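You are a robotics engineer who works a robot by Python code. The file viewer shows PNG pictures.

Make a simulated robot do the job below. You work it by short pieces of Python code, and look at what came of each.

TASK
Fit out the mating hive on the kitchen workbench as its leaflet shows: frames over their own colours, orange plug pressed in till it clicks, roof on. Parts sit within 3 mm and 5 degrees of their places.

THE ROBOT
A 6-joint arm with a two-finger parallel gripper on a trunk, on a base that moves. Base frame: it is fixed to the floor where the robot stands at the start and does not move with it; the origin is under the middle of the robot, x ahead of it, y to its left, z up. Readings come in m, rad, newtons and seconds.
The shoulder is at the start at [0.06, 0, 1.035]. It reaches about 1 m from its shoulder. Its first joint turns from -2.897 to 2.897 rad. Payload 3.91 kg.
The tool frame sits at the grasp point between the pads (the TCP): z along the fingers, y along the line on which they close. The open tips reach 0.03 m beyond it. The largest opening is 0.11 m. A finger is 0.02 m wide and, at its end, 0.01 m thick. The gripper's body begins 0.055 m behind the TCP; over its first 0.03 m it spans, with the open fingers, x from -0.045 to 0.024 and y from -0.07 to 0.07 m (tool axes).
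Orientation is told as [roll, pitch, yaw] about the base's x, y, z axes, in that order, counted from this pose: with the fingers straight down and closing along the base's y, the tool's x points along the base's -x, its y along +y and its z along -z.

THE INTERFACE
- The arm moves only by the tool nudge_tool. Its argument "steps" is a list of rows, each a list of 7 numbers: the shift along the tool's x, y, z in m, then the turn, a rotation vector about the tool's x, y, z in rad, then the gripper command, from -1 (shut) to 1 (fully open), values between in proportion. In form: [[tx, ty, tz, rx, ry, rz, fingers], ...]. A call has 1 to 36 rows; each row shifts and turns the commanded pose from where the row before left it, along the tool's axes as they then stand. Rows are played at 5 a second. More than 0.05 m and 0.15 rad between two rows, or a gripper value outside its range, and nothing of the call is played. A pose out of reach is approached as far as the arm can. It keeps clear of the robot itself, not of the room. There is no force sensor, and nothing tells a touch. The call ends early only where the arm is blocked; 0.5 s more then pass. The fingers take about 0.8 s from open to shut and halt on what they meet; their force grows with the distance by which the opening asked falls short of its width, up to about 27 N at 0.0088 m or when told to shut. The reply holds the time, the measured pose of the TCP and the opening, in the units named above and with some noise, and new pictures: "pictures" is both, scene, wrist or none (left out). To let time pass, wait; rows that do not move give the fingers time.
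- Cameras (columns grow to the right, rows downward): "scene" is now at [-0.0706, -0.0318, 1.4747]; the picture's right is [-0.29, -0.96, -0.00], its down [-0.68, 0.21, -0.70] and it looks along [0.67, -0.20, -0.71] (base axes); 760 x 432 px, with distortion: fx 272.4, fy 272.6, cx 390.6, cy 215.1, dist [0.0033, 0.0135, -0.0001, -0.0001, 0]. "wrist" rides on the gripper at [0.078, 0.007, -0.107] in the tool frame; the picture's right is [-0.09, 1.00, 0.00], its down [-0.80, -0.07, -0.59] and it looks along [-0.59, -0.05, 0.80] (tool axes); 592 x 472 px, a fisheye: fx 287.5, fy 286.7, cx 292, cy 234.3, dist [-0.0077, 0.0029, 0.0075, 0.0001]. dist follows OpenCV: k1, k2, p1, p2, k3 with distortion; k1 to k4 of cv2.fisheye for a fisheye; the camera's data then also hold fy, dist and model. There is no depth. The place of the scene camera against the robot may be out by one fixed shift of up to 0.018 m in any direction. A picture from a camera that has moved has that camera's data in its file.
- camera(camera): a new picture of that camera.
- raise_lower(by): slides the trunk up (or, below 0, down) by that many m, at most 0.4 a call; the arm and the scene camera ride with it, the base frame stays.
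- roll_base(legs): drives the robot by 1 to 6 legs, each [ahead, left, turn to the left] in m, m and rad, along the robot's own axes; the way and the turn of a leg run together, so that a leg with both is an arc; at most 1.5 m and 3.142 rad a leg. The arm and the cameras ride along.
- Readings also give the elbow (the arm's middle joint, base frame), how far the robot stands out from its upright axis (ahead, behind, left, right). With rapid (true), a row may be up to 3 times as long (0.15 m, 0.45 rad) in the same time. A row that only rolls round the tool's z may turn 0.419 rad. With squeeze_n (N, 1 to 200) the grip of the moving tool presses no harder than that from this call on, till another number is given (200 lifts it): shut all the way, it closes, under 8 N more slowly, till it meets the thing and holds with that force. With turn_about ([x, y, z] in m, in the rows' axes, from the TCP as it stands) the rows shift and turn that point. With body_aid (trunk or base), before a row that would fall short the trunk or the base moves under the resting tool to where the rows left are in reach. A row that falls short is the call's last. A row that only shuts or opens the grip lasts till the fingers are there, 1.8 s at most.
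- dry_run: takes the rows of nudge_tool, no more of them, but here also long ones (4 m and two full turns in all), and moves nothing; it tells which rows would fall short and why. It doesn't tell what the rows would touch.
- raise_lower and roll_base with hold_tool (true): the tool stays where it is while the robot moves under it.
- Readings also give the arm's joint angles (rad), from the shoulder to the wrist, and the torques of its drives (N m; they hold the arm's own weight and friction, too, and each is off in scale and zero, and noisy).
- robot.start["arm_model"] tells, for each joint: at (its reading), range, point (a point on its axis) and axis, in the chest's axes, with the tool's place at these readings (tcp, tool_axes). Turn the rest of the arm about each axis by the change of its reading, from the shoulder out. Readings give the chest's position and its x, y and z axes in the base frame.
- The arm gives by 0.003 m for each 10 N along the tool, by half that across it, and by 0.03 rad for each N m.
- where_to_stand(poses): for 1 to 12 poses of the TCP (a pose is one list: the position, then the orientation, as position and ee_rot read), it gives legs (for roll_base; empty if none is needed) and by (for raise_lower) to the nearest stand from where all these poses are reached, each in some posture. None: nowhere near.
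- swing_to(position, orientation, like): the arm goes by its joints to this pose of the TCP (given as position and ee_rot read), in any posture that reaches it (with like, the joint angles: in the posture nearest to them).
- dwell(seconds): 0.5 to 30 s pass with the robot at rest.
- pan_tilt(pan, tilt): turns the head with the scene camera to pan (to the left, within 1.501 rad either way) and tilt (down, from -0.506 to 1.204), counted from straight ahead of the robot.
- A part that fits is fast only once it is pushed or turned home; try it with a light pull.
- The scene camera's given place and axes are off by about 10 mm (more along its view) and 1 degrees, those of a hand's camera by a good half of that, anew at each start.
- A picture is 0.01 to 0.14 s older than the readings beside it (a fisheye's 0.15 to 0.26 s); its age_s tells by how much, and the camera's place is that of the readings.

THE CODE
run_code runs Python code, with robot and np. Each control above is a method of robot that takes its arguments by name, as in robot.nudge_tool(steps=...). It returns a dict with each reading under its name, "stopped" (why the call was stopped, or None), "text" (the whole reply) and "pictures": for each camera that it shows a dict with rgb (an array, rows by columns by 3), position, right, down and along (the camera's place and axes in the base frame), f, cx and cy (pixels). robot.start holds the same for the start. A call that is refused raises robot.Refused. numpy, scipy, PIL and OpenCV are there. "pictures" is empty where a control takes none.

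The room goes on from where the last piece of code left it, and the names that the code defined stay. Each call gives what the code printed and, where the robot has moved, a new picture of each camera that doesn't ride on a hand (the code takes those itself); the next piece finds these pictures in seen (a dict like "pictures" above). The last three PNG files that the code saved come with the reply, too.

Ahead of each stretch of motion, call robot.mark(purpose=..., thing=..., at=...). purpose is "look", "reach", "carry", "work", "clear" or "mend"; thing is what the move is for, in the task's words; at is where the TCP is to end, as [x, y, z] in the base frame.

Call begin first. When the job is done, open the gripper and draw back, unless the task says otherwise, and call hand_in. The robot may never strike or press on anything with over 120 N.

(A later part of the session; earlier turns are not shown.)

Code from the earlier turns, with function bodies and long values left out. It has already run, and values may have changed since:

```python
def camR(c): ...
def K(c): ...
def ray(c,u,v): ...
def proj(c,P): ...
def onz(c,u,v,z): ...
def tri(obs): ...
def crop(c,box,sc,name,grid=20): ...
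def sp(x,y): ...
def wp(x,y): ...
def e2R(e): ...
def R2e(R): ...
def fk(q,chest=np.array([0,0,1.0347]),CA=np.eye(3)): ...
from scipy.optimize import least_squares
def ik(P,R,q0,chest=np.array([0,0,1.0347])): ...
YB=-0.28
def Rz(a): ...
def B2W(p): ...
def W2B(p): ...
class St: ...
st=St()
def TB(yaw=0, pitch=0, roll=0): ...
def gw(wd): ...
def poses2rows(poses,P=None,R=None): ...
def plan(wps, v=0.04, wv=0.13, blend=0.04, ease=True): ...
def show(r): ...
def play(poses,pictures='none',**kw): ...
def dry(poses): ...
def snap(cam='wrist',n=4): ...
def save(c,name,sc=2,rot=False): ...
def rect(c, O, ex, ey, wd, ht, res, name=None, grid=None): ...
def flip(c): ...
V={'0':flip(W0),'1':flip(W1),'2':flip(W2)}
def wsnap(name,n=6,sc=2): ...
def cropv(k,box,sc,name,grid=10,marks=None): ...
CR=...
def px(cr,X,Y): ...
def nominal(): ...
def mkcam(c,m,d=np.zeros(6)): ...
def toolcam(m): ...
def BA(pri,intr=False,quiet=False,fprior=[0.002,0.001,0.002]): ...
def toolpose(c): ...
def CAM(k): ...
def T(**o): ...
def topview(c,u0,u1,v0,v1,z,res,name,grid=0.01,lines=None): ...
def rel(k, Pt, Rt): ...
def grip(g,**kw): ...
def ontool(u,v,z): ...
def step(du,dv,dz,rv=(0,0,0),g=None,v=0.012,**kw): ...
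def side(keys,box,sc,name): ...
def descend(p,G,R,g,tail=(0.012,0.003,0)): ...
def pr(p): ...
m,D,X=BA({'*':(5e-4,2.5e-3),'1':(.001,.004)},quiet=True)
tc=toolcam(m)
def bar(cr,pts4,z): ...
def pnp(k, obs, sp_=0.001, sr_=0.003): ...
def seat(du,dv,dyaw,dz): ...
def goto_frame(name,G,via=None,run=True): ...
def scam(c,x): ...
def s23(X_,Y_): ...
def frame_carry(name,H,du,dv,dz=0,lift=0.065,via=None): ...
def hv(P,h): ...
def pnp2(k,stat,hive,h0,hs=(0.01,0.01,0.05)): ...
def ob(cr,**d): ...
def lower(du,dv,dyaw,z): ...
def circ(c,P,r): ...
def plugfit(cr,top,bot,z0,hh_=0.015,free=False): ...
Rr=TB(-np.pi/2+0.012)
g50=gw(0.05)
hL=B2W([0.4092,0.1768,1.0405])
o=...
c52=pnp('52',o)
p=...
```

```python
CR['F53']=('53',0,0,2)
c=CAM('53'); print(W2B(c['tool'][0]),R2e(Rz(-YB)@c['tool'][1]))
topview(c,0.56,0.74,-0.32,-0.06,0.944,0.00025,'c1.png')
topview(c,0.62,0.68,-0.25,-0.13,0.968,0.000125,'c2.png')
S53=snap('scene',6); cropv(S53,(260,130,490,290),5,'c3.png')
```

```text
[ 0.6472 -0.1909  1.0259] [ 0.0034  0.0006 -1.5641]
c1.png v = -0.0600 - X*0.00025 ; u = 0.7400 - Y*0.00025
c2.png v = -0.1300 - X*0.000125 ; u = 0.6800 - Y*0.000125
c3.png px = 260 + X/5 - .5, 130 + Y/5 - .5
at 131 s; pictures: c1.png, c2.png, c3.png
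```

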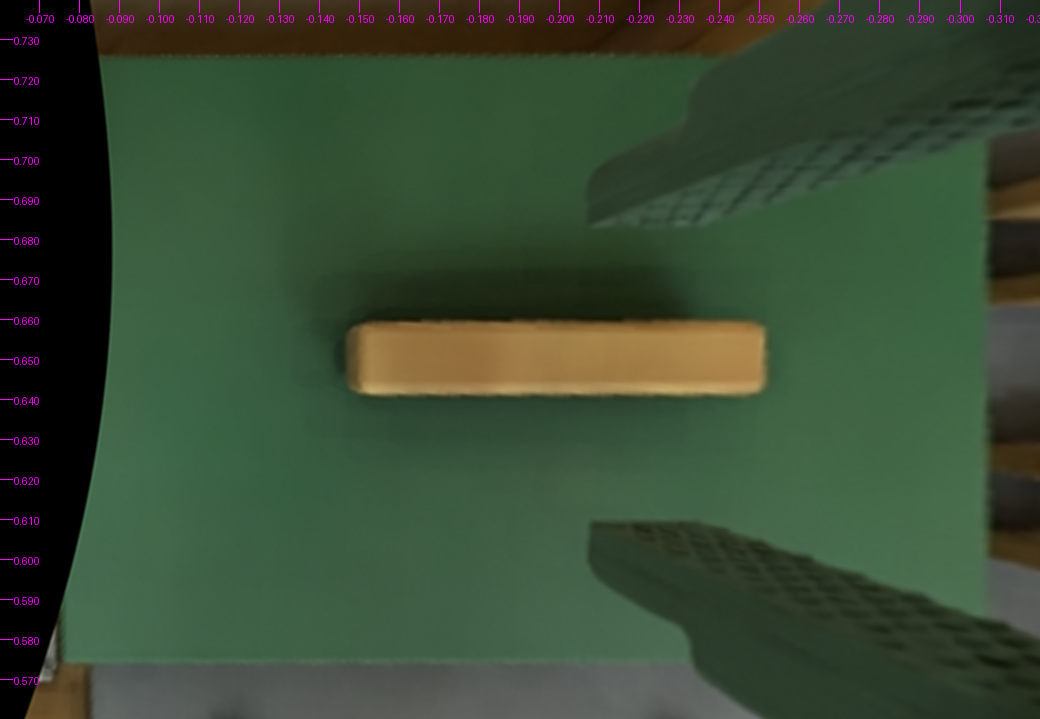

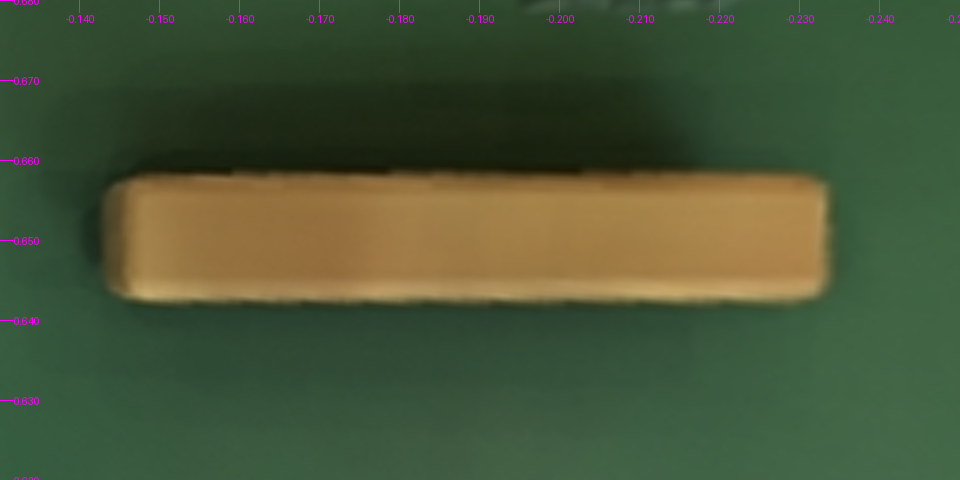

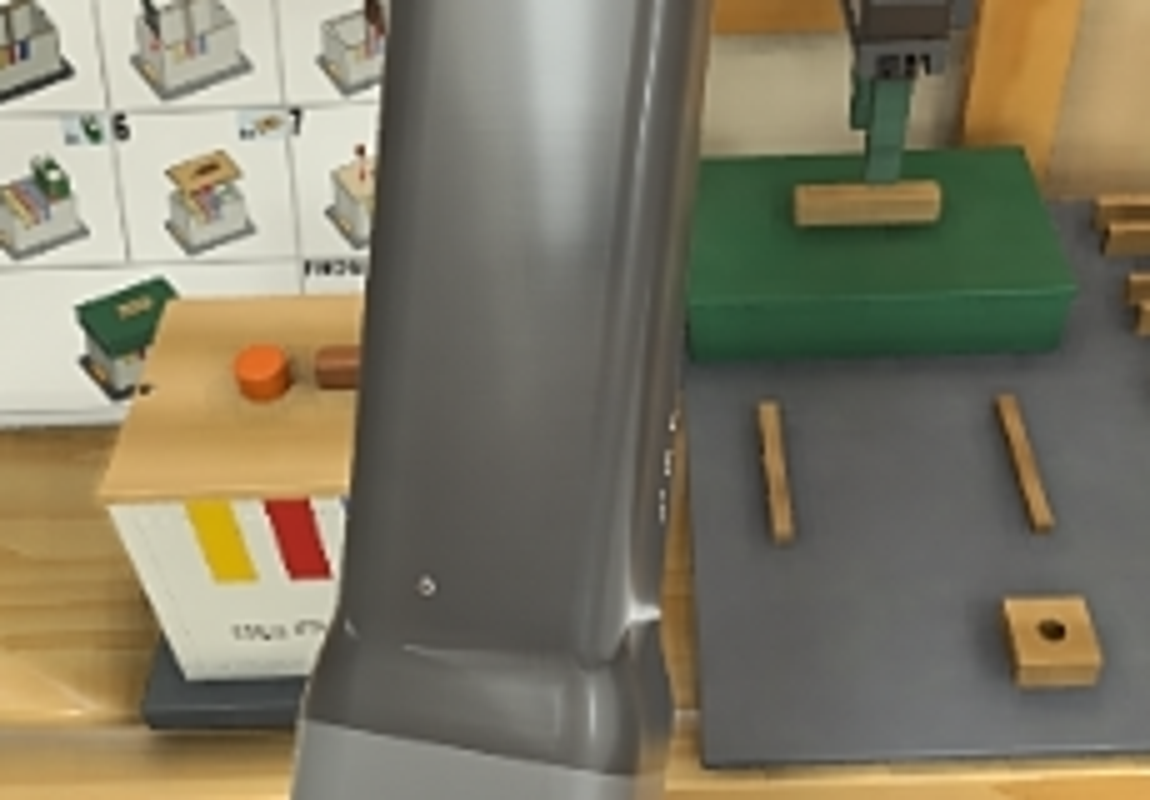

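```python
G=np.array([0.6512,-0.1925,0.9795])
robot.mark(purpose='reach',thing='roof',at=B2W(G).tolist())
play([(B2W([0.650,-0.1923,1.016]),Rr,g50),(B2W([0.6512,-0.1925,1.0]),Rr,gw(0.045)),(B2W(G+[0,0,0.007]),Rr,gw(0.04)),(B2W(G+[0,0,0.001]),Rr,gw(0.036)),(B2W(G),Rr,gw(0.036))])
wsnap('54',4)
CR['F54']=('54',0,0,2); c=CAM('54'); print(W2B(c['tool'][0]),R2e(Rz(-YB)@c['tool'][1]))
topview(c,0.56,0.74,-0.32,-0.06,0.944,0.00025,'c1.png');
```

```text
t 133.5 stop None B [ 0.6506 -0.1903  0.9818] eul [ 0.     0.001 -1.564] w 0.0362 errB mm [-0.6  2.2  2.3] rot err [ 0.001   0.     -0.0052]
   q [0.513, 0.871, 0.0, 1.026, 0.002, 1.243, 1.33] tau [0.77, -25.12, 1.38, -8.32, -0.96, 0.12, -0.09] chest [0.0015, -0.0009, 1.0338]
[ 0.6511 -0.1913  0.9817] [-0.0001  0.0024 -1.564 ]
c1.png v = -0.0600 - X*0.00025 ; u = 0.7400 - Y*0.00025
at 133 s; pictures: scene, w.png, c1.png
```

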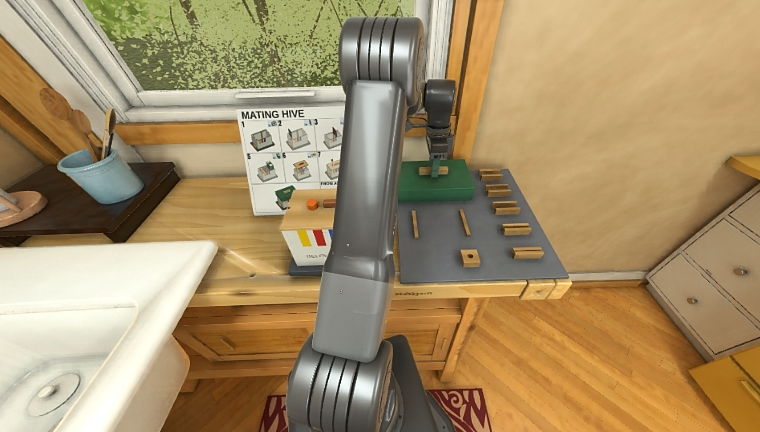

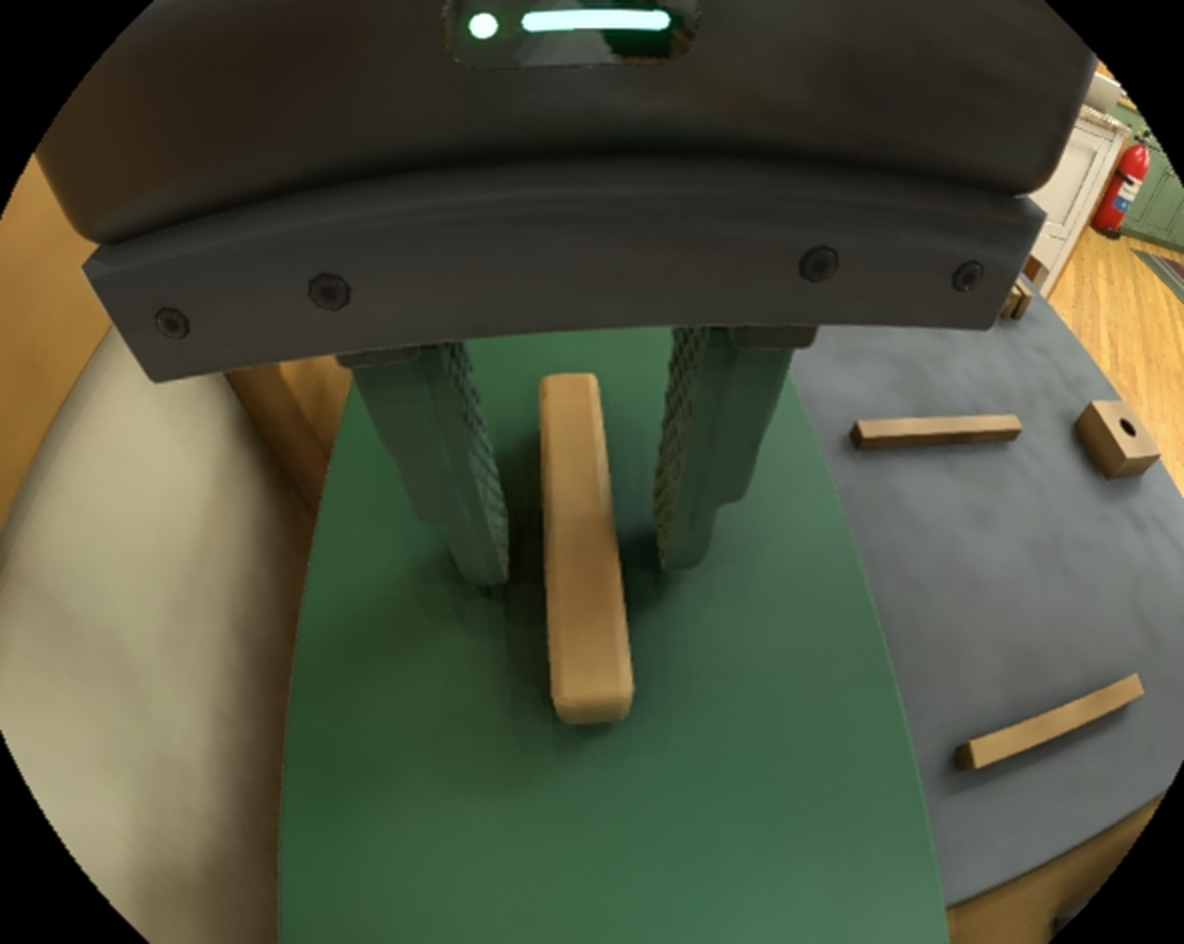

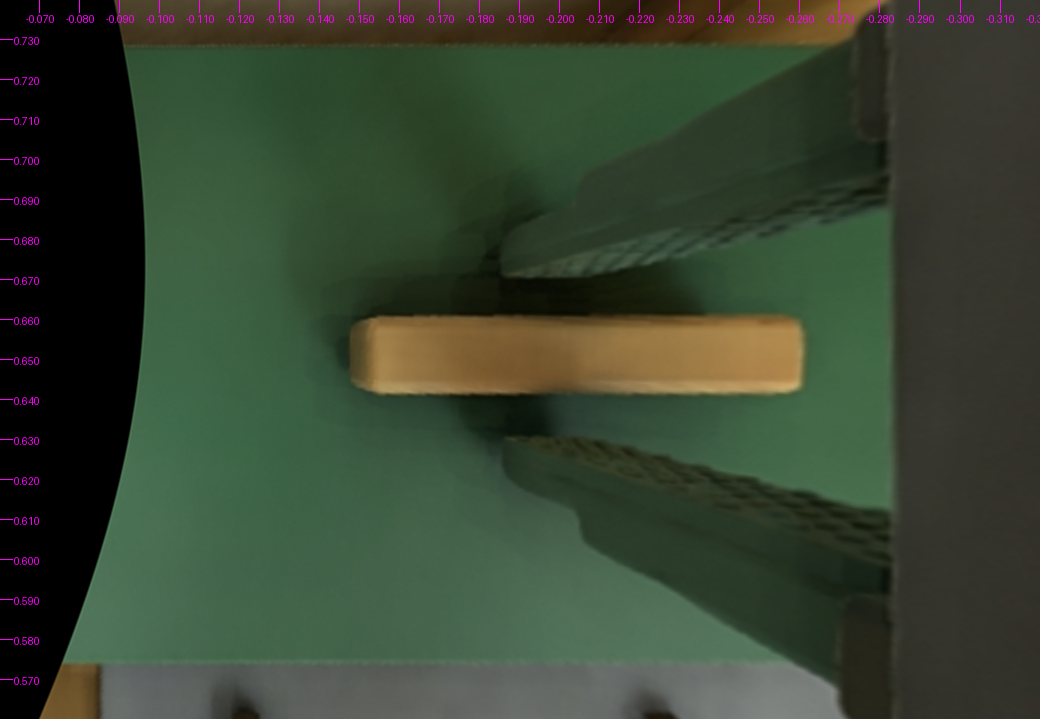

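```python
grip(-1)
wsnap('55',4)
robot.mark(purpose='carry',thing='roof',at=B2W([0.411,0.077,1.10]).tolist())
P0=W2B(st.P)
play([(B2W(P0+d),Rr,-1) for d in ([0,0,0.004],[-0.0005,-0.001,0.016],[-0.002,-0.003,0.032],[-0.003,-0.004,0.04])])
wsnap('56',6); side(['55','56'],(240,160,350,380),4,'c1.png')
```

```text
t 134.2 stop None B [ 0.6509 -0.1899  0.9819] eul [-0.001  0.002 -1.565] w 0.0156 errB mm [-0.3  2.6  2.4] rot err [ 0.002   0.001  -0.0062]
   q [0.513, 0.871, 0.0, 1.025, 0.002, 1.244, 1.332] tau [1.14, -25.24, 1.2, -8.42, -0.94, 0.06, -0.11] chest [0.0015, -0.0009, 1.0338]
t 135.4 stop None B [ 0.647  -0.196   1.0202] eul [-0.002  0.003 -1.563] w 0.0157 errB mm [-1.2  0.5  0.7] rot err [ 0.003   0.002  -0.0042]
   q [0.52, 0.829, 0.0, 0.984, 0.002, 1.326, 1.323] tau [1.25, -26.33, 1.29, -10.32, -1.2, 0.06, -0.15] chest [0.0016, -0.001, 1.0338]
None px = 240 + X/4 - .5, 160 + Y/4 - .5
None px = 240 + X/4 - .5, 160 + Y/4 - .5
at 135 s; pictures: scene, w.png, c1.png
```

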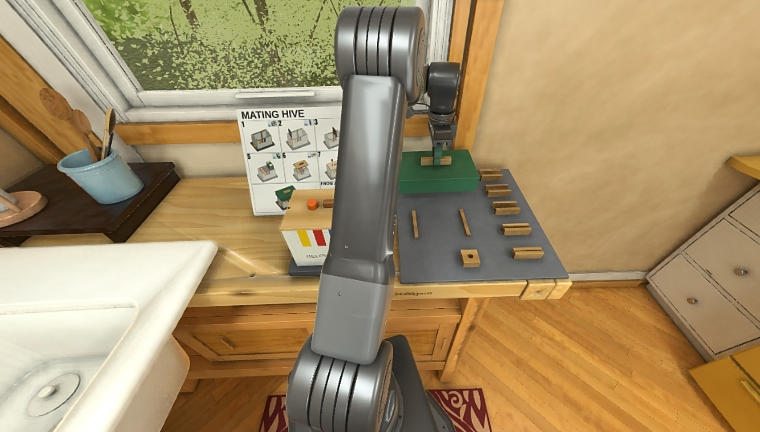

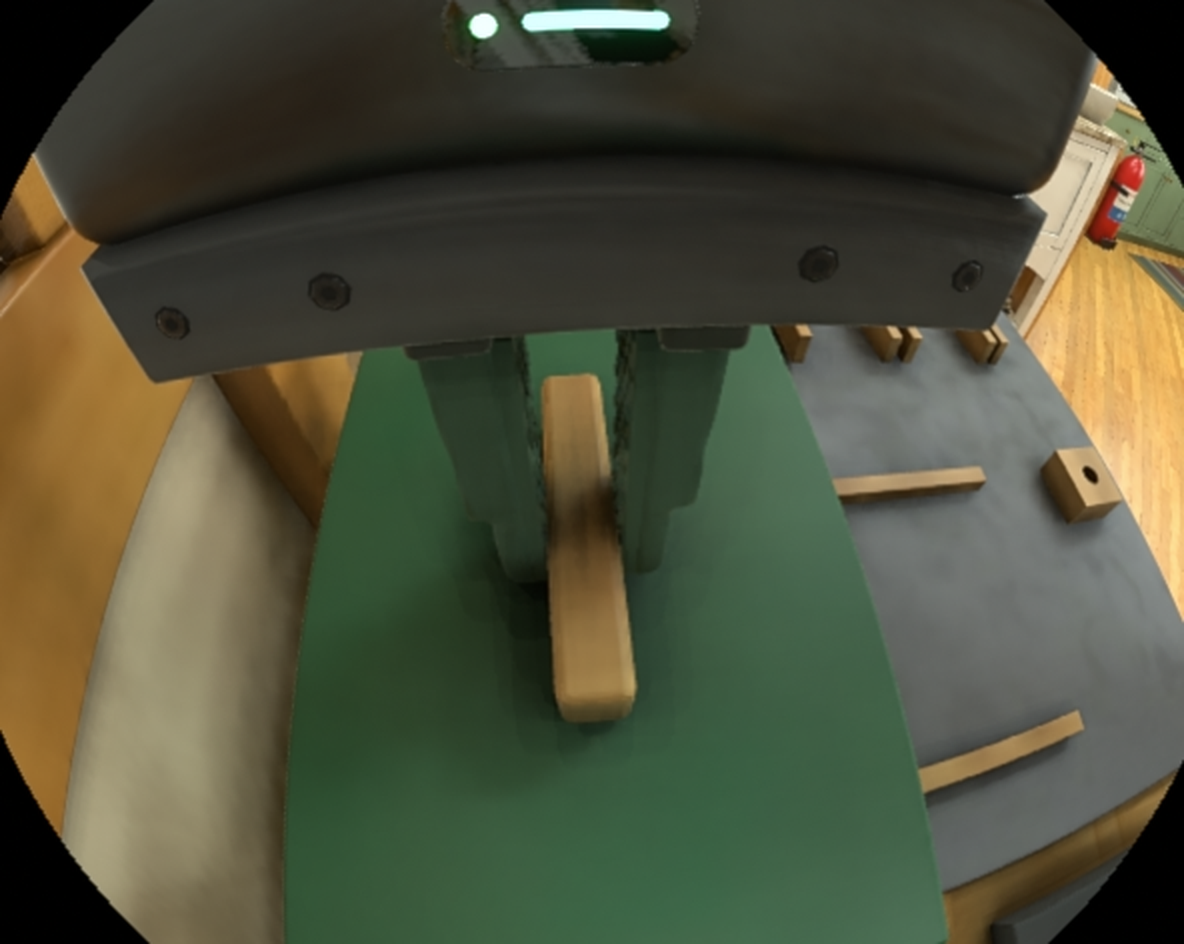

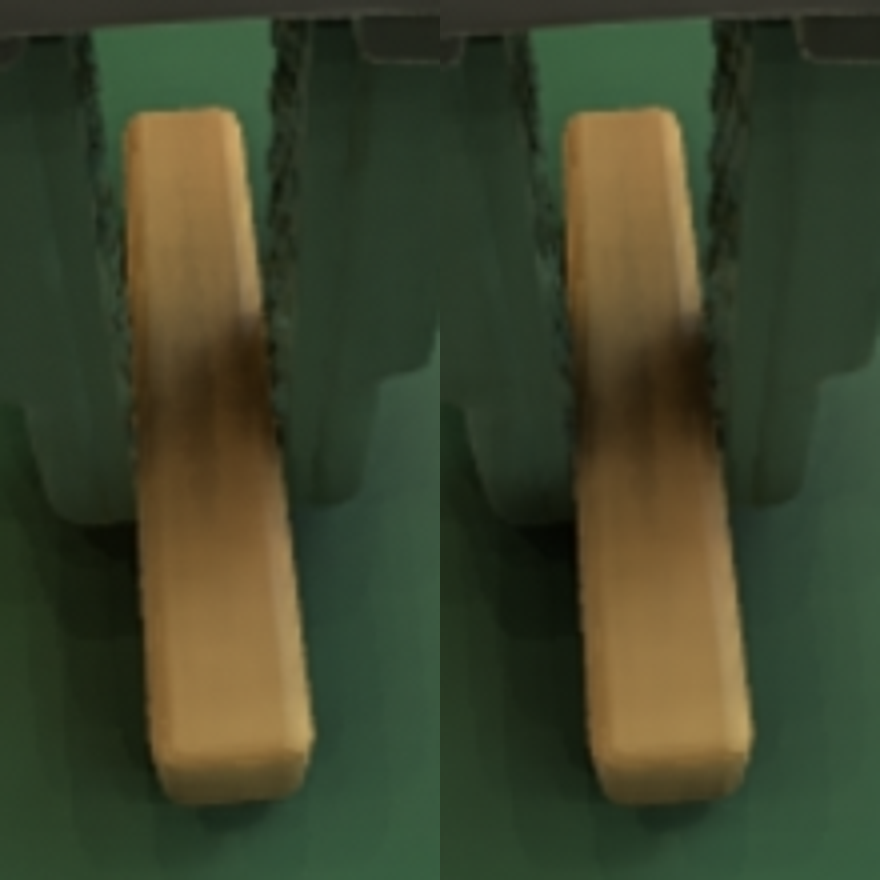

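```python
from scipy.ndimage import map_coordinates
def edgepts(c,A,B,n=20,half=4,ch=None):
    # subpixel edge points across the projected 3D segment A-B
    im=c['rgb'].astype(float); out=[]
    for t in np.linspace(0,1,n):
        P=A+t*(B-A); q=proj(c,P)[0]; q2=proj(c,P+1e-3*(B-A)/np.linalg.norm(B-A))[0]; d=(q2-q)/np.linalg.norm(q2-q); nn=np.array([-d[1],d[0]])
        s=np.linspace(-half,half,int(half*16)+1)
        pr_=np.mean([np.array([map_coordinates(im[...,k],[(q+o*d)[1]+s*nn[1],(q+o*d)[0]+s*nn[0]],order=1,mode='nearest') for k in range(3)]) for o in (-1,0,1)],0)
        a,b=pr_[:,:8].mean(1),pr_[:,-8:].mean(1); w=(b-a)/max(np.dot(b-a,b-a),1e-6); f=w@(pr_-a[:,None])
        i=np.argmax(f>0.5)
        if i==0 or np.linalg.norm(b-a)<12: continue
        s0=s[i-1]+(0.5-f[i-1])/(f[i]-f[i-1])*(s[1]-s[0]); out.append(q+s0*nn)
    return np.array(out)
c53=CAM('53'); c54=CAM('54'); t56=dict(tc); t56['rgb']=V['56']['rgb']
def rep(c,z,A,B,bench=True,**k):
    f=B2W if bench else np.array
    e=edgepts(c,f(A),f(B),**k); Q=np.array([onz(c,*q,z) for q in e]); return (np.array([W2B(q) for q in Q]) if bench else Q),e
for z in (0.944,):
  for nm,c,segs in [('53',c53,{'back':((0.726,-0.10),(0.726,-0.22)),'front':((0.5745,-0.09),(0.5745,-0.22)),'right':((0.60,-0.3072),(0.69,-0.3072)),'left':((0.576,-0.076),(0.583,-0.076))}),('54',c54,{'back':((0.7287,-0.10),(0.7287,-0.25)),'front':((0.5745,-0.09),(0.5745,-0.25))})]:
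    for s,(a,b) in segs.items():
        Q,e=rep(c,z,[*a,z],[*b,z]); 
        if len(Q): print(nm,s,len(Q),Q[:3].mean(0),Q[-3:].mean(0))
for z in (0.034,0.038):
  for s,y in (('back',0.0755),('front',-0.0775)):
    Q,e=rep(t56,z,[0.085,y*(z+0.0953)/(0.038+0.0953),z],[-0.07,y*(z+0.0953)/(0.038+0.0953),z],bench=False,half=6); print(z,s,len(Q),Q[:3].mean(0),Q[-3:].mean(0))
side(['53','54'],(430,190,592,400),4,'c1.png')
```

```text
53 back 20 [ 0.7262 -0.1063  0.944 ] [ 0.7265 -0.2138  0.944 ]
53 front 20 [ 0.5744 -0.0968  0.944 ] [ 0.5749 -0.2131  0.944 ]
53 right 20 [ 0.6048 -0.3069  0.944 ] [ 0.6852 -0.3067  0.944 ]
53 left 20 [ 0.5764 -0.0763  0.944 ] [ 0.5827 -0.0762  0.944 ]
54 back 20 [ 0.7287 -0.1079  0.944 ] [ 0.7289 -0.2422  0.944 ]
54 front 20 [ 0.5745 -0.0984  0.944 ] [ 0.5745 -0.2416  0.944 ]
0.034 back 20 [0.077  0.0743 0.034 ] [-0.0623  0.0742  0.034 ]
0.034 front 20 [ 0.0767 -0.074   0.034 ] [-0.0617 -0.0749  0.034 ]
0.038 back 20 [0.077  0.0765 0.038 ] [-0.0622  0.0764  0.038 ]
0.038 front 20 [ 0.0767 -0.0764  0.038 ] [-0.0617 -0.0772  0.038 ]
None px = 430 + X/4 - .5, 190 + Y/4 - .5
None px = 430 + X/4 - .5, 190 + Y/4 - .5
at 135 s; pictures: c1.png
```

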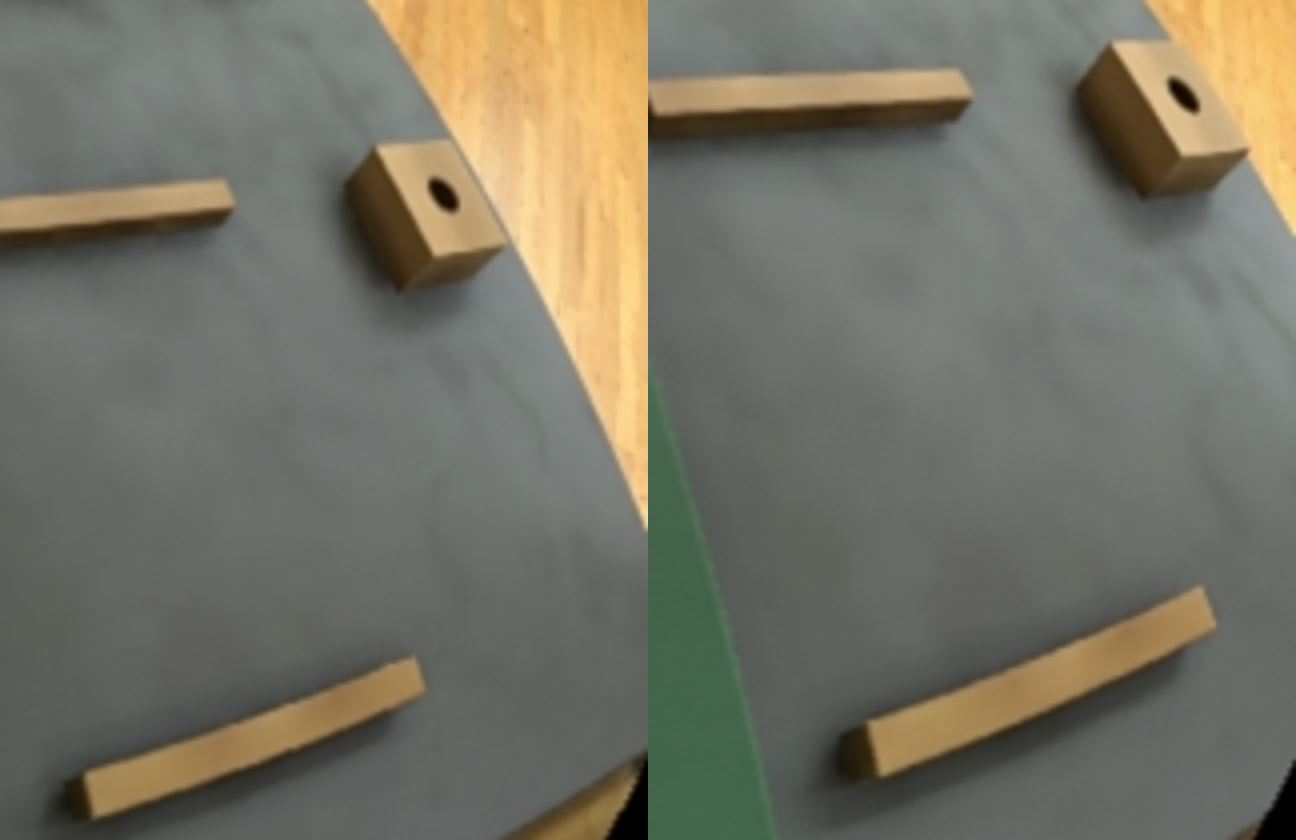

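```python
CR['s53']=('53',430,190,4); CR['s54']=('54',430,190,4)
a53=[(83,773),(92,820),(415,655),(426,691),(444,195),(436,256),(376,144),(224,179)]
a54=[(866,723),(878,778),(1202,586),(1217,625),(1184,95),(1182,156),(1111,42),(961,69)]
a54=[(x-648,y) for x,y in a54]
print([T(s53=a,s54=b) for a,b in zip(a53,a54)])
for zr in (0.9055,0.9075):
    zz=[zr]*4+[None]*3+[zr]
    o=[(onz(CAM('53'),*px('s53',*a)[1:],z),*px('s54',*b)[1:]) for a,b,z in zip(a53,a54,zz) if z]
    c=pnp('54',o)
    for z in (0.944,0.948):
        w=[]
        for cc,(ub,uf) in ((c53,(0.726,0.5745)),(c,(0.728,0.5745))):
            w.append(rep(cc,z,[ub,-0.10,0.944],[ub,-0.22,0.944])[0].mean(0)[0]-rep(cc,z,[uf,-0.10,0.944],[uf,-0.22,0.944])[0].mean(0)[0])
        print(zr,z,w)
CR['h56']=('56',240,160,4)
for z in (0.010,0.012,0.014,0.016):
    print(z,'near top',ontool(*px('h56',232,752)[1:],z),'far top',ontool(*px('h56',183,109)[1:],z),'w',np.linalg.norm(ontool(*px('h56',150,700)[1:],z+.001)-ontool(*px('h56',310,690)[1:],z+.001)))
for z in (0.034,0.036,0.038): print(z,'near base',ontool(*px('h56',240,803)[1:],z))
```

```text
[(array([ 0.5307, -0.1263,  0.9075]), [[-0.0, -0.1], [0.0, 0.1]]), (array([ 0.5306, -0.1164,  0.907 ]), [[-0.0, -0.2], [0.0, 0.2]]), (array([ 0.4361, -0.1264,  0.9103]), [[-0.0, -0.1], [0.0, 0.1]]), (array([ 0.4375, -0.1174,  0.9118]), [[-0.1, -0.2], [0.1, 0.2]]), (array([ 0.3654, -0.2406,  0.9235]), [[-0.2, -0.3], [0.2, 0.3]]), (array([ 0.3797, -0.2234,  0.9206]), [[-0.3, -0.4], [0.3, 0.4]]), (array([ 0.38  , -0.2617,  0.921 ]), [[-0.1, -0.1], [0.1, 0.1]]), (array([ 0.441 , -0.2583,  0.9151]), [[-0.1, -0.1], [0.1, 0.1]])]
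pnp 54 tool [ 0.6505 -0.1911  0.9808] [ 0.0035  0.0047 -1.5633] res [ 0.1 -0.2  0.2  0.   0.1 -0.1 -0.1  0.3 -0.3  0.2]
0.9055 0.944 [np.float64(0.1514517507132399), np.float64(0.1532225311957086)]
0.9055 0.948 [np.float64(0.14803289701172362), np.float64(0.1485942958676233)]
pnp 54 tool [ 0.6504 -0.1911  0.9811] [ 0.0029  0.0047 -1.5632] res [ 0.1 -0.2  0.2  0.   0.1 -0.1 -0.1  0.3 -0.3  0.2]
0.9075 0.944 [np.float64(0.1514517507132399), np.float64(0.15348299353341432)]
0.9075 0.948 [np.float64(0.14803289701172362), np.float64(0.1488549493948612)]
0.01 near top [0.0444 0.0004 0.01  ] far top [-0.0398 -0.0004  0.01  ] w 0.015252457688431982
0.012 near top [0.0439 0.0004 0.012 ] far top [-0.042  -0.0005  0.012 ] w 0.015539522343249172
0.014 near top [0.0434 0.0003 0.014 ] far top [-0.0441 -0.0005  0.014 ] w 0.01582658699806636
0.016 near top [0.0429 0.0003 0.016 ] far top [-0.0462 -0.0006  0.016 ] w 0.01611365165288355
0.034 near base [ 0.0444 -0.0004  0.034 ]
0.036 near base [ 0.044  -0.0005  0.036 ]
0.038 near base [ 0.0436 -0.0005  0.038 ]
at 135 s; pictures: none, as the robot has not moved
```

```python
Rh=TB(-np.pi/2+0.010)
p=plan([(B2W([0.50,-0.195,1.165]),Rr,-1),(B2W([0.411,0.0755,1.170]),Rh,-1),(B2W([0.411,0.0755,1.140]),Rh,-1)],v=0.034,blend=0.025)
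pr(p); dry(p)
ok=all((W2B(x[0])[2]>1.155) or (W2B(x[0])[1]<-0.155) or (W2B(x[0])[1]>0.06) for x in p); print(ok)
if ok:
    play(p); wsnap('57',8)
```

```text
[[ 0.6363 -0.1964  1.0312 -1.5588  0.    ]
 [ 0.6124 -0.1961  1.0547 -1.5588  0.    ]
 [ 0.5885 -0.1959  1.0782 -1.5588  0.    ]
 [ 0.5646 -0.1957  1.1016 -1.5588  0.    ]
 [ 0.5407 -0.1954  1.1251 -1.5588  0.    ]
 [ 0.5168 -0.1951  1.1485 -1.5588  0.    ]
 [ 0.4978 -0.1834  1.1636 -1.5589  0.    ]
 [ 0.4864 -0.1537  1.1658 -1.5591  0.    ]
 [ 0.4759 -0.1219  1.1664 -1.5593  0.    ]
 [ 0.4655 -0.0901  1.1669 -1.5596  0.    ]
 [ 0.455  -0.0582  1.1675 -1.5598  0.    ]
 [ 0.4445 -0.0264  1.1681 -1.56    0.    ]
 [ 0.4341  0.0054  1.1687 -1.5603  0.    ]
 [ 0.4236  0.0372  1.1693 -1.5605  0.    ]
 [ 0.4135  0.0679  1.1688 -1.5607  0.    ]
 [ 0.411   0.0755  1.1517 -1.5608  0.    ]
 [ 0.411   0.0755  1.14   -1.5608  0.    ]]
17 rows; max 0.033493628235076095 0.00023520050976069478
every row is in reach
0 [ 0.6363 -0.1964  1.0312] [0.53 0.8  0.   1.01 0.   1.33 1.31] 0.0
4 [ 0.5407 -0.1954  1.1251] [0.57 0.53 0.   1.19 0.   1.43 1.27] 0.0
8 [ 0.4759 -0.1219  1.1664] [0.45 0.31 0.   1.37 0.   1.47 1.39] 0.0
12 [0.4341 0.0054 1.1687] [0.14 0.16 0.   1.53 0.   1.45 1.7 ] 0.0
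16 [0.411  0.0755 1.14  ] [-0.07  0.13  0.    1.64  0.    1.37  1.91] 0.0
True
t 139.3 stop None B [0.4093 0.0794 1.1424] eul [ 0.001  0.002 -1.564] w 0.0157 errB mm [-1.7  3.9  2.4] rot err [ 0.002  -0.001  -0.0032]
   q [-0.079, 0.134, 0.0, 1.637, 0.002, 1.368, 1.922] tau [1.5, -9.15, 1.18, -10.54, -1.29, 0.07, -0.16] chest [-0.0003, 0.0012, 1.0359]
at 139 s; pictures: scene, w.png
```

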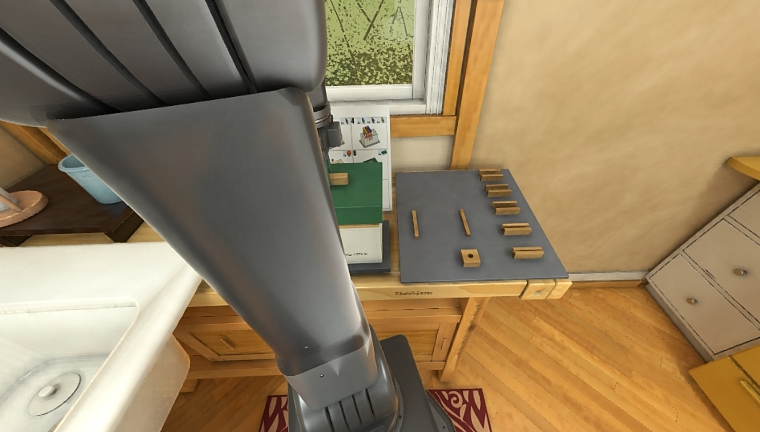

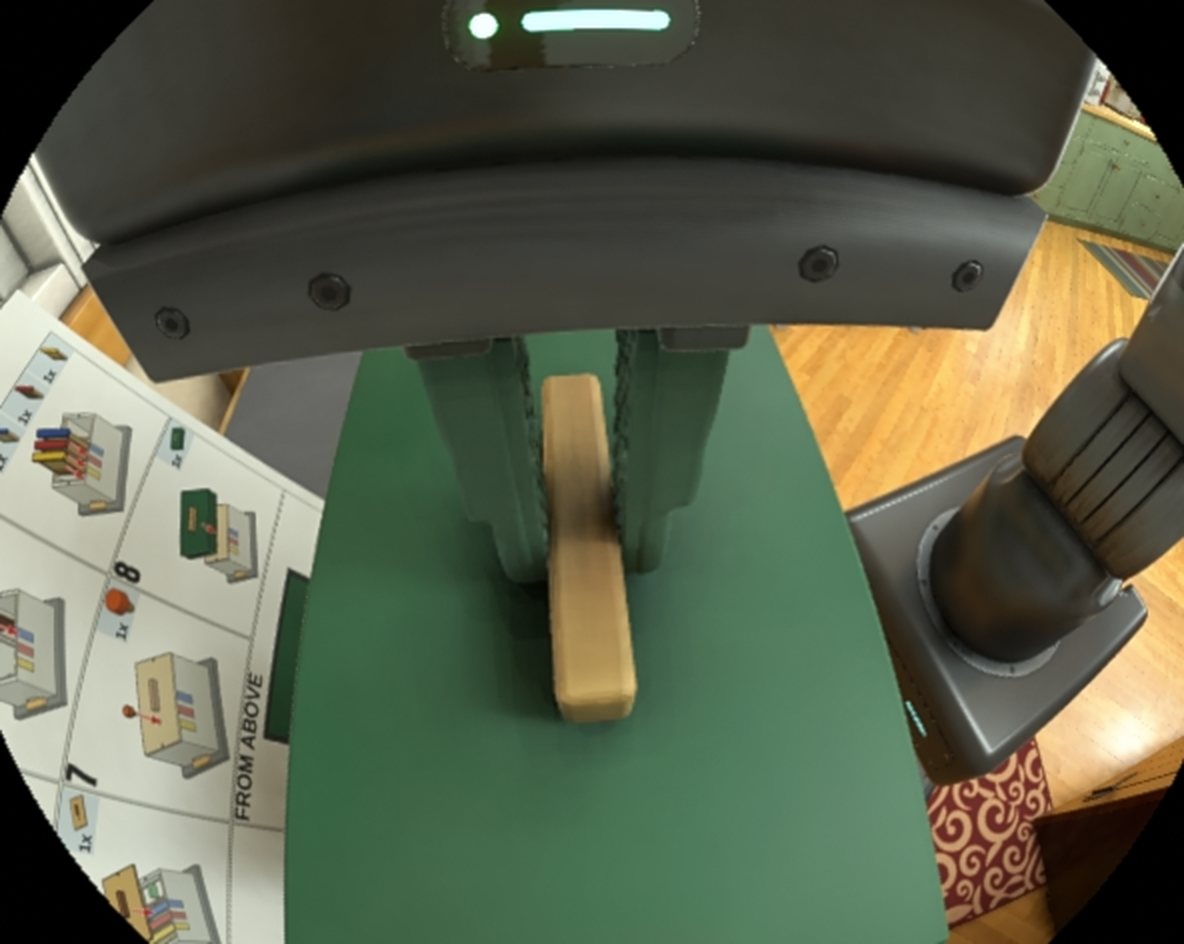

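```python
import cv2
def rays(c,uv): return np.array([ray(c,*q) for q in uv])
def plane_hit(c,uv,pl):
    n,d=pl; r=rays(c,uv); return c['position']+r*((d-n@c['position'])/(r@n))[:,None]
def lplane(x):
    # leaflet: u = x0 + x1*(z-1.0) + x2*(v-0.05)
    nb=np.array([1,-x[2],-x[1]]); d=x[0]-x[1]*1.0-x[2]*0.05; s=np.linalg.norm(nb); return B2W(nb/s),d/s
FLOOR=(np.array([0,0,1.]),0.0)
def gray(c): return cv2.cvtColor(c['rgb'],cv2.COLOR_RGB2GRAY).astype(np.float32)
def feats(k,poly,n):
    mk=np.zeros(V[k]['rgb'].shape[:2],np.uint8); cv2.fillPoly(mk,[(np.array(poly)/2).astype(np.int32)],255)
    return cv2.goodFeaturesToTrack(gray(V[k]),n,0.01,7,mask=mk)[:,0].astype(float)
def match(cr_,cc,uv,pl,h=6,s=5):
    gr,gc=gray(cr_),gray(cc); out=[]
    P=plane_hit(cr_,uv,pl); q=proj(cc,P); yy,xx=np.mgrid[-h:h+1,-h:h+1]
    for i,(u,v) in enumerate(np.round(q).astype(int)):
        if not(h+s<=u<592-h-s and h+s<=v<472-h-s): continue
        base=np.array([[u,v],[u+4,v],[u,v+4],[u-4,v],[u,v-4]],float); w=proj(cr_,plane_hit(cc,base,pl)); Jx=(w[1]-w[3])/8; Jy=(w[2]-w[4])/8
        t=map_coordinates(gr,[w[0,1]+xx*Jx[1]+yy*Jy[1],w[0,0]+xx*Jx[0]+yy*Jy[0]],order=3,prefilter=False).astype(np.float32)
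        r=cv2.matchTemplate(gc[v-h-s:v+h+s+1,u-h-s:u+h+s+1],t,cv2.TM_CCOEFF_NORMED); j=np.unravel_index(r.argmax(),r.shape)
        if r[j]<0.85 or min(j)==0 or max(j)==2*s: continue
        a=r[j[0]-1:j[0]+2,j[1]-1:j[1]+2].astype(float); g=np.array([a[1,2]-a[1,0],a[2,1]-a[0,1]])/2
        H=np.array([[a[1,2]+a[1,0]-2*a[1,1],(a[2,2]+a[0,0]-a[0,2]-a[2,0])/4],[0,a[2,1]+a[0,1]-2*a[1,1]]]); H[1,0]=H[0,1]
        if np.linalg.eigvalsh(H).max()>-0.02: continue
        d=-np.linalg.solve(H,g)
        if np.abs(d).max()>1: continue
        out.append((i,*(q[i]+[j[1]-s,j[0]-s]+d)))
    return np.array(out).reshape(-1,3)
fL=feats('52',[(20,330),(70,290),(150,400),(225,395),(345,480),(372,560),(355,900),(150,900),(20,700)],120)
fF=np.r_[feats('52',[(860,860),(950,770),(1030,710),(1040,790),(1030,890),(850,925)],50),feats('52',[(1080,230),(1120,240),(1105,275),(1080,250)],6),feats('52',[(880,345),(1030,345),(980,400),(850,450)],10)]
print(len(fL),len(fF))
xl=np.array([0.597,0.26,0.0]); keys=['45','46','47','48','51','57']
for it in range(3):
    M={k:(match(CAM('52'),CAM(k),fL,lplane(xl)),match(CAM('52'),CAM(k),fF,FLOOR)) for k in keys}
    anc={'45':px('F45',609,771)[1:],'46':px('F46',605,771)[1:]}
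    c52=CAM('52'); rL=rays(c52,fL); PF=plane_hit(c52,fF,FLOOR)
    def f(x):
        n,d=lplane(x[:3]); PL=c52['position']+rL*((d-n@c52['position'])/(rL@n))[:,None]; r=[]
        r.append(np.array([(n@X[a]-d)/0.001 for a in ('TR','TL','g1','g2')]))
        for j,k in enumerate(keys):
            dd=x[3+6*j:9+6*j]; c=mkcam(V[k],m,dd); r+=[dd[:3]/0.0012,dd[3:]/0.004]
            for Pq,mm in zip((PL,PF),M[k]):
                if len(mm): r.append(((proj(c,Pq[mm[:,0].astype(int)])-mm[:,1:])/0.3).ravel())
        return np.concatenate(r)
    r=least_squares(f,np.r_[xl,np.concatenate([D.get(k,np.zeros(6)) for k in keys])],x_scale=1e-3,loss='soft_l1')
    xl=r.x[:3]
    for j,k in enumerate(keys): D[k]=r.x[3+6*j:9+6*j]
    print(xl,np.median(np.abs(r.fun))*.3,{k:(len(M[k][0]),len(M[k][1])) for k in keys})
for k in ['52']+keys: print(k,W2B(CAM(k)['tool'][0]),R2e(Rz(-YB)@CAM(k)['tool'][1]),D[k])
for cr,pts in [('F45',[(609,771),(357,794),(856,749)]),('F46',[(605,771),(353,794),(853,750)]),('F51',[(602.5,766),(316,791),(884,740)]),('F52',[(599.5,792.5),(399,811),(799,780)])]:
    print(cr,[W2B(onz(CAM(CR[cr][0]),*px(cr,*q)[1:],1.0405))[:2] for q in pts])
```

```text
120 65
[0.6083 0.5737 0.0009] 0.051891883469110674 {'45': (82, 57), '46': (77, 56), '47': (66, 56), '48': (63, 55), '51': (59, 54), '57': (60, 35)}
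[0.6082 0.5735 0.0001] 0.03523223905147077 {'45': (88, 57), '46': (86, 56), '47': (81, 56), '48': (75, 56), '51': (74, 53), '57': (92, 34)}
[0.6082 0.5734 0.0001] 0.03569422500156705 {'45': (88, 57), '46': (86, 56), '47': (81, 56), '48': (75, 56), '51': (74, 54), '57': (92, 34)}
52 [0.4085 0.1206 1.133 ] [ 0.0064  0.0001 -1.5642] [-0.0004  0.0012  0.0001 -0.0013 -0.0003  0.0017]
45 [0.4123 0.122  1.0924] [ 0.0041 -0.0013 -1.5643] [ 0.0002  0.0004  0.0004  0.0001 -0.0015  0.    ]
46 [0.4113 0.122  1.0913] [ 0.0044 -0.0013 -1.5643] [ 0.001  -0.0008  0.0021 -0.0009 -0.      0.002 ]
47 [0.409  0.1215 1.0846] [ 0.0056 -0.0016 -1.5647] [ 0.0003  0.0001  0.0015 -0.0023 -0.0009  0.0015]
48 [0.4091 0.1216 1.076 ] [ 0.006  -0.0019 -1.5649] [0.0003 0.     0.002  0.0008 0.0006 0.003 ]
51 [0.4094 0.1215 1.0715] [ 0.0067 -0.0013 -1.5651] [-0.      0.0005 -0.001  -0.0019 -0.0018  0.0008]
57 [0.4105 0.079  1.1428] [ 0.0006  0.0022 -1.5645] [ 0.0008 -0.0001  0.0005  0.0007  0.0008  0.0002]
F45 [array([0.4103, 0.1759]), array([0.4755, 0.1814]), array([0.3451, 0.1806])]
F46 [array([0.4103, 0.176 ]), array([0.4753, 0.1816]), array([0.3456, 0.1808])]
F51 [array([0.4093, 0.1767]), array([0.4744, 0.1827]), array([0.3445, 0.1815])]
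F52 [array([0.4093, 0.1767]), array([0.4741, 0.1818]), array([0.345, 0.182])]
at 139 s; pictures: none, as the robot has not moved
```

```python
def loc(k):
    D[k]=np.zeros(6); c52=CAM('52'); PL=plane_hit(c52,fL,lplane(xl)); PF=plane_hit(c52,fF,FLOOR)
    for it in range(2):
        M=(match(c52,CAM(k),fL,lplane(xl)),match(c52,CAM(k),fF,FLOOR))
        def f(dd):
            c=mkcam(V[k],m,dd); r=[dd[:3]/0.0015,dd[3:]/0.005]
            for Pq,mm in zip((PL,PF),M):
                if len(mm): r.append(((proj(c,Pq[mm[:,0].astype(int)])-mm[:,1:])/0.3).ravel())
            return np.concatenate(r)
        r=least_squares(f,D[k],x_scale=1e-3,loss='soft_l1'); D[k]=r.x
    Pt,Rt=CAM(k)['tool']; print(k,len(M[0]),len(M[1]),round(np.median(np.abs(r.fun))*.3,3),'tool',W2B(Pt),R2e(Rz(-YB)@Rt),'roof top centre',W2B(Pt+Rt@[-0.0005,-0.0002,0.034]),'skirt centre',W2B(Pt+Rt@[-0.0005,-0.0002,0.084]))
    return Pt,Rt
P=st.P+B2W([0.0003,-0.002,0]); R=Rz(0.002)@st.R
play([(P+[0,0,-dz],R,-1) for dz in (0.003,0.009,0.013,0.014)])
wsnap('58',8); loc('58')
S58=snap('scene',6); cropv(S58,(320,150,410,285),7,'c1.png');
```

```text
t 141.2 stop None B [0.4104 0.0761 1.1268] eul [-0.     0.003 -1.563] w 0.0157 errB mm [-0.9  2.6  0.8] rot err [ 0.003   0.     -0.0042]
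   q [-0.066, 0.148, 0.0, 1.665, 0.003, 1.326, 1.909] tau [1.45, -10.25, 1.27, -9.86, -1.2, -0.01, -0.12] chest [-0.0003, 0.0012, 1.0359]
58 75 36 0.04 tool [0.411  0.0763 1.1285] [ 0.0005  0.0018 -1.5641] roof top centre [0.4108 0.0759 1.0945] skirt centre [0.4108 0.076  1.0445]
c1.png px = 320 + X/7 - .5, 150 + Y/7 - .5
at 141 s; pictures: scene, w.png, c1.png
```

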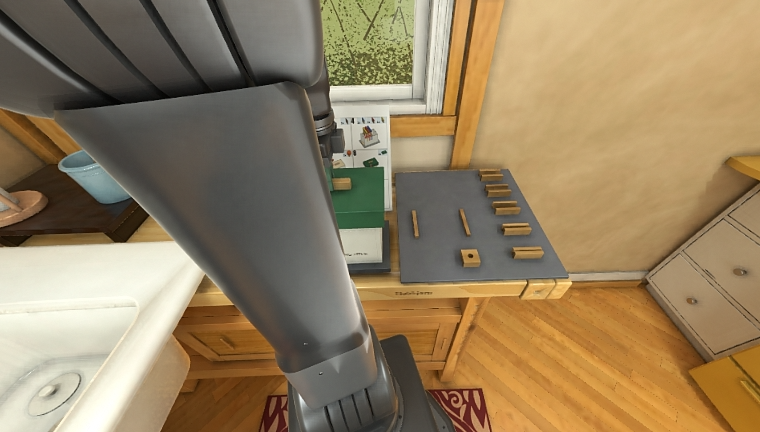

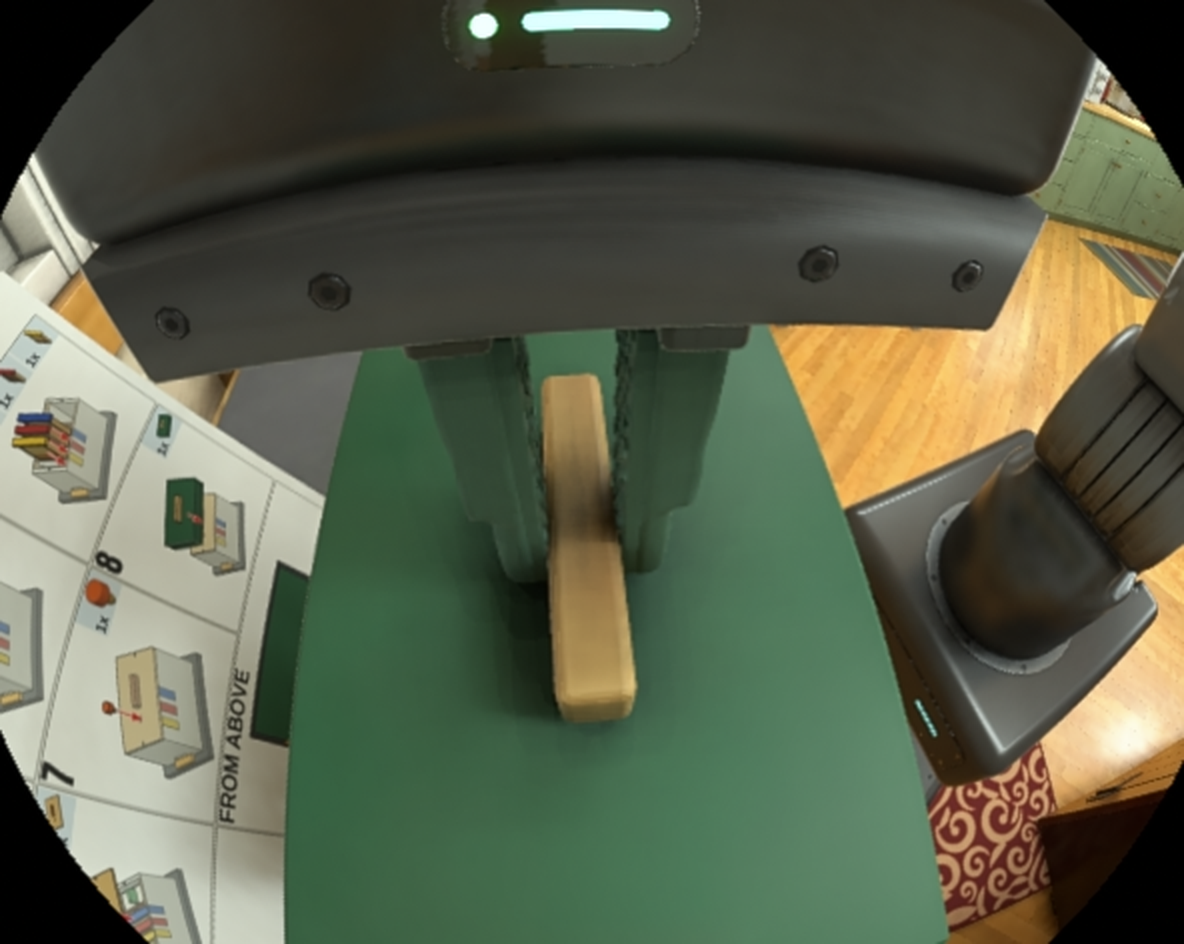

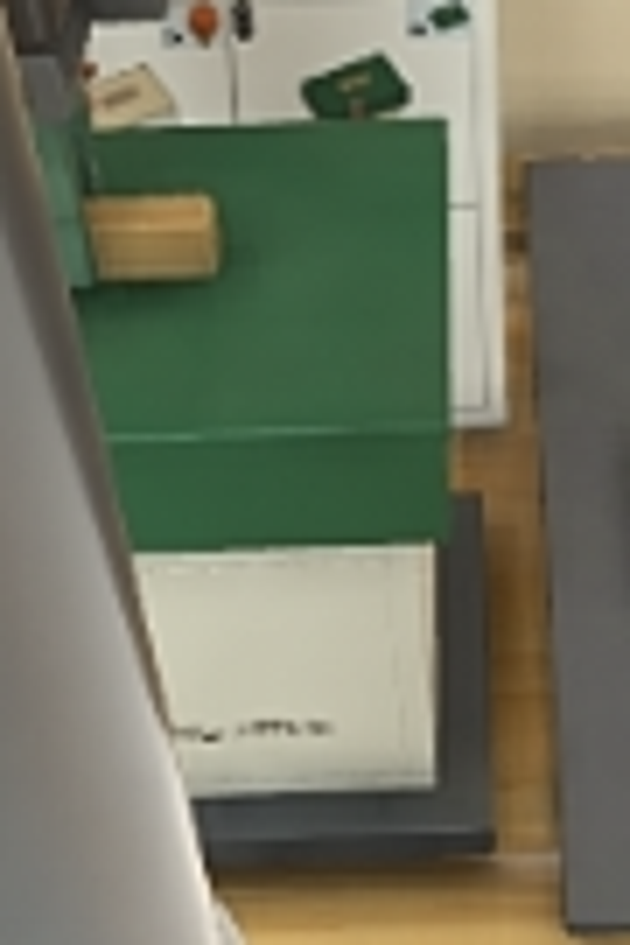

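```python
P=st.P+B2W([-0.0002,0.0005,0]); R=st.R
r=play([(P+[0,0,-dz],R,-1) for dz in (0.002,0.006,0.011,0.016,0.018)])
wsnap('59',6); loc('59');
```

```text
t 142.5 stop None B [0.4106 0.0769 1.1081] eul [ 0.001  0.001 -1.563] w 0.0157 errB mm [-0.5  2.9  0.1] rot err [ 0.001  -0.001  -0.0042]
   q [-0.07, 0.164, 0.0, 1.703, 0.0, 1.272, 1.913] tau [1.25, -9.55, 1.28, -9.38, -1.48, 0.1, -0.09] chest [-0.0002, 0.0012, 1.0359]
59 65 37 0.039 tool [0.4116 0.0766 1.111 ] [ 0.0015 -0.0033 -1.5637] roof top centre [0.4115 0.076  1.077 ] skirt centre [0.4116 0.0758 1.027 ]
at 143 s; pictures: scene, w.png
```

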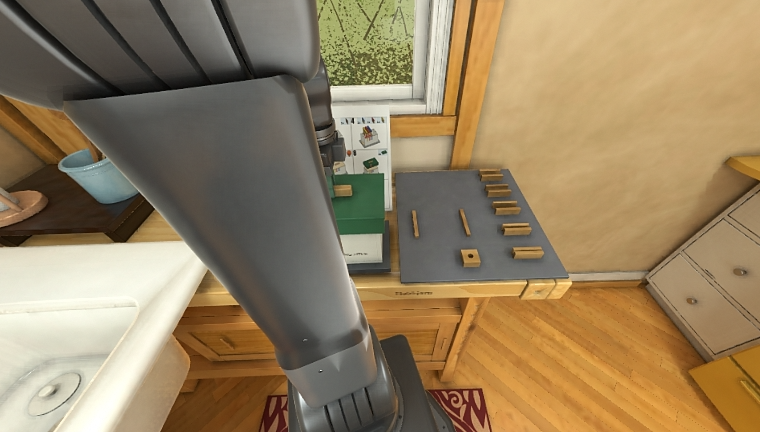

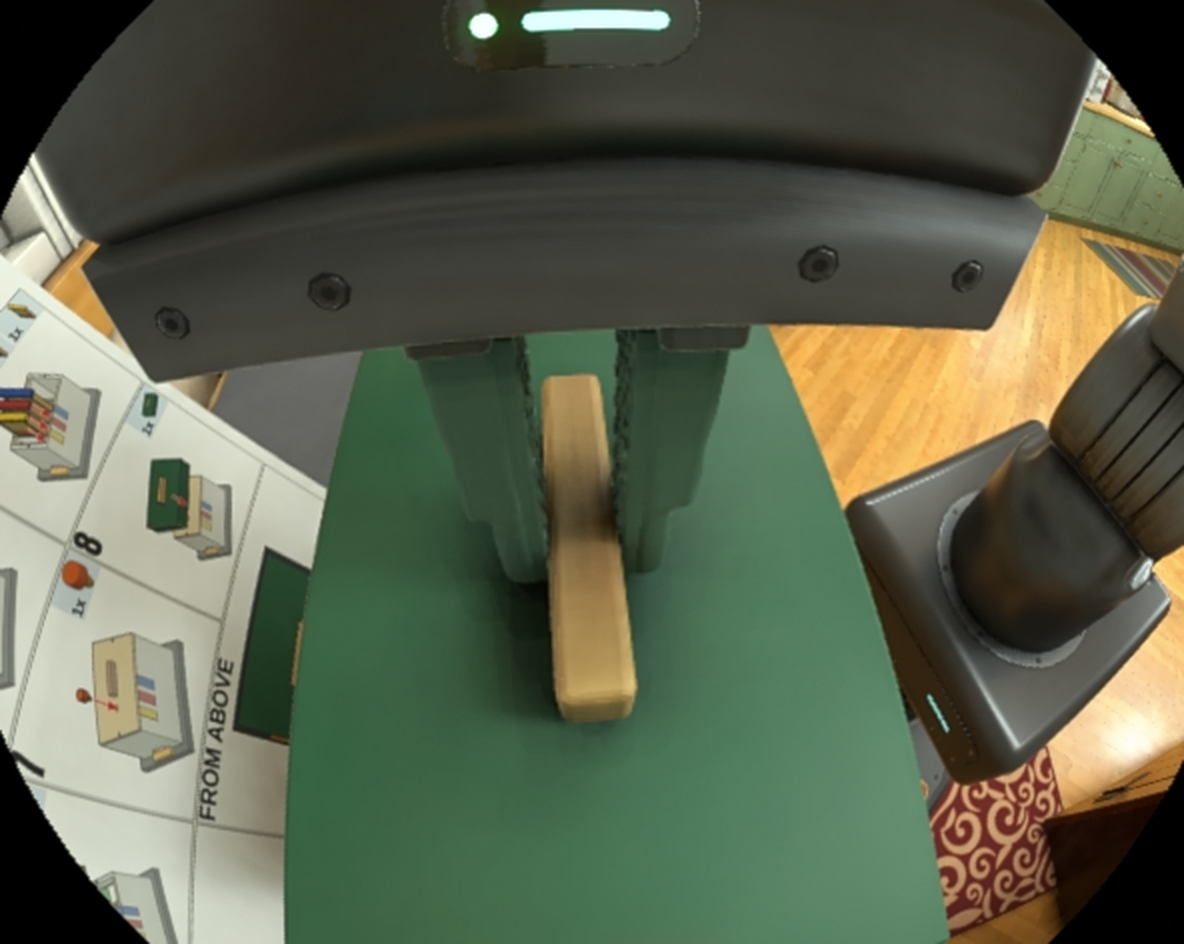

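```python
P=st.P+B2W([-0.0008,0.0005,0]); R=st.R
r=play([(P+[0,0,-dz],R,-1) for dz in (0.0025,0.005)])
wsnap('60',6); loc('60');
```

```text
t 143.2 stop None B [0.4097 0.0776 1.1045] eul [ 0.    -0.002 -1.565] w 0.0157 errB mm [-0.6  3.1  1.5] rot err [-0.002  -0.     -0.0062]
   q [-0.073, 0.169, 0.0, 1.714, 0.0, 1.258, 1.918] tau [0.48, -9.68, 1.32, -8.91, -1.41, 0.13, -0.13] chest [-0.0003, 0.0012, 1.0359]
60 62 37 0.042 tool [0.4105 0.0762 1.1066] [ 0.0016 -0.002  -1.5635] roof top centre [0.4103 0.0756 1.0726] skirt centre [0.4104 0.0755 1.0226]
at 143 s; pictures: scene, w.png
```

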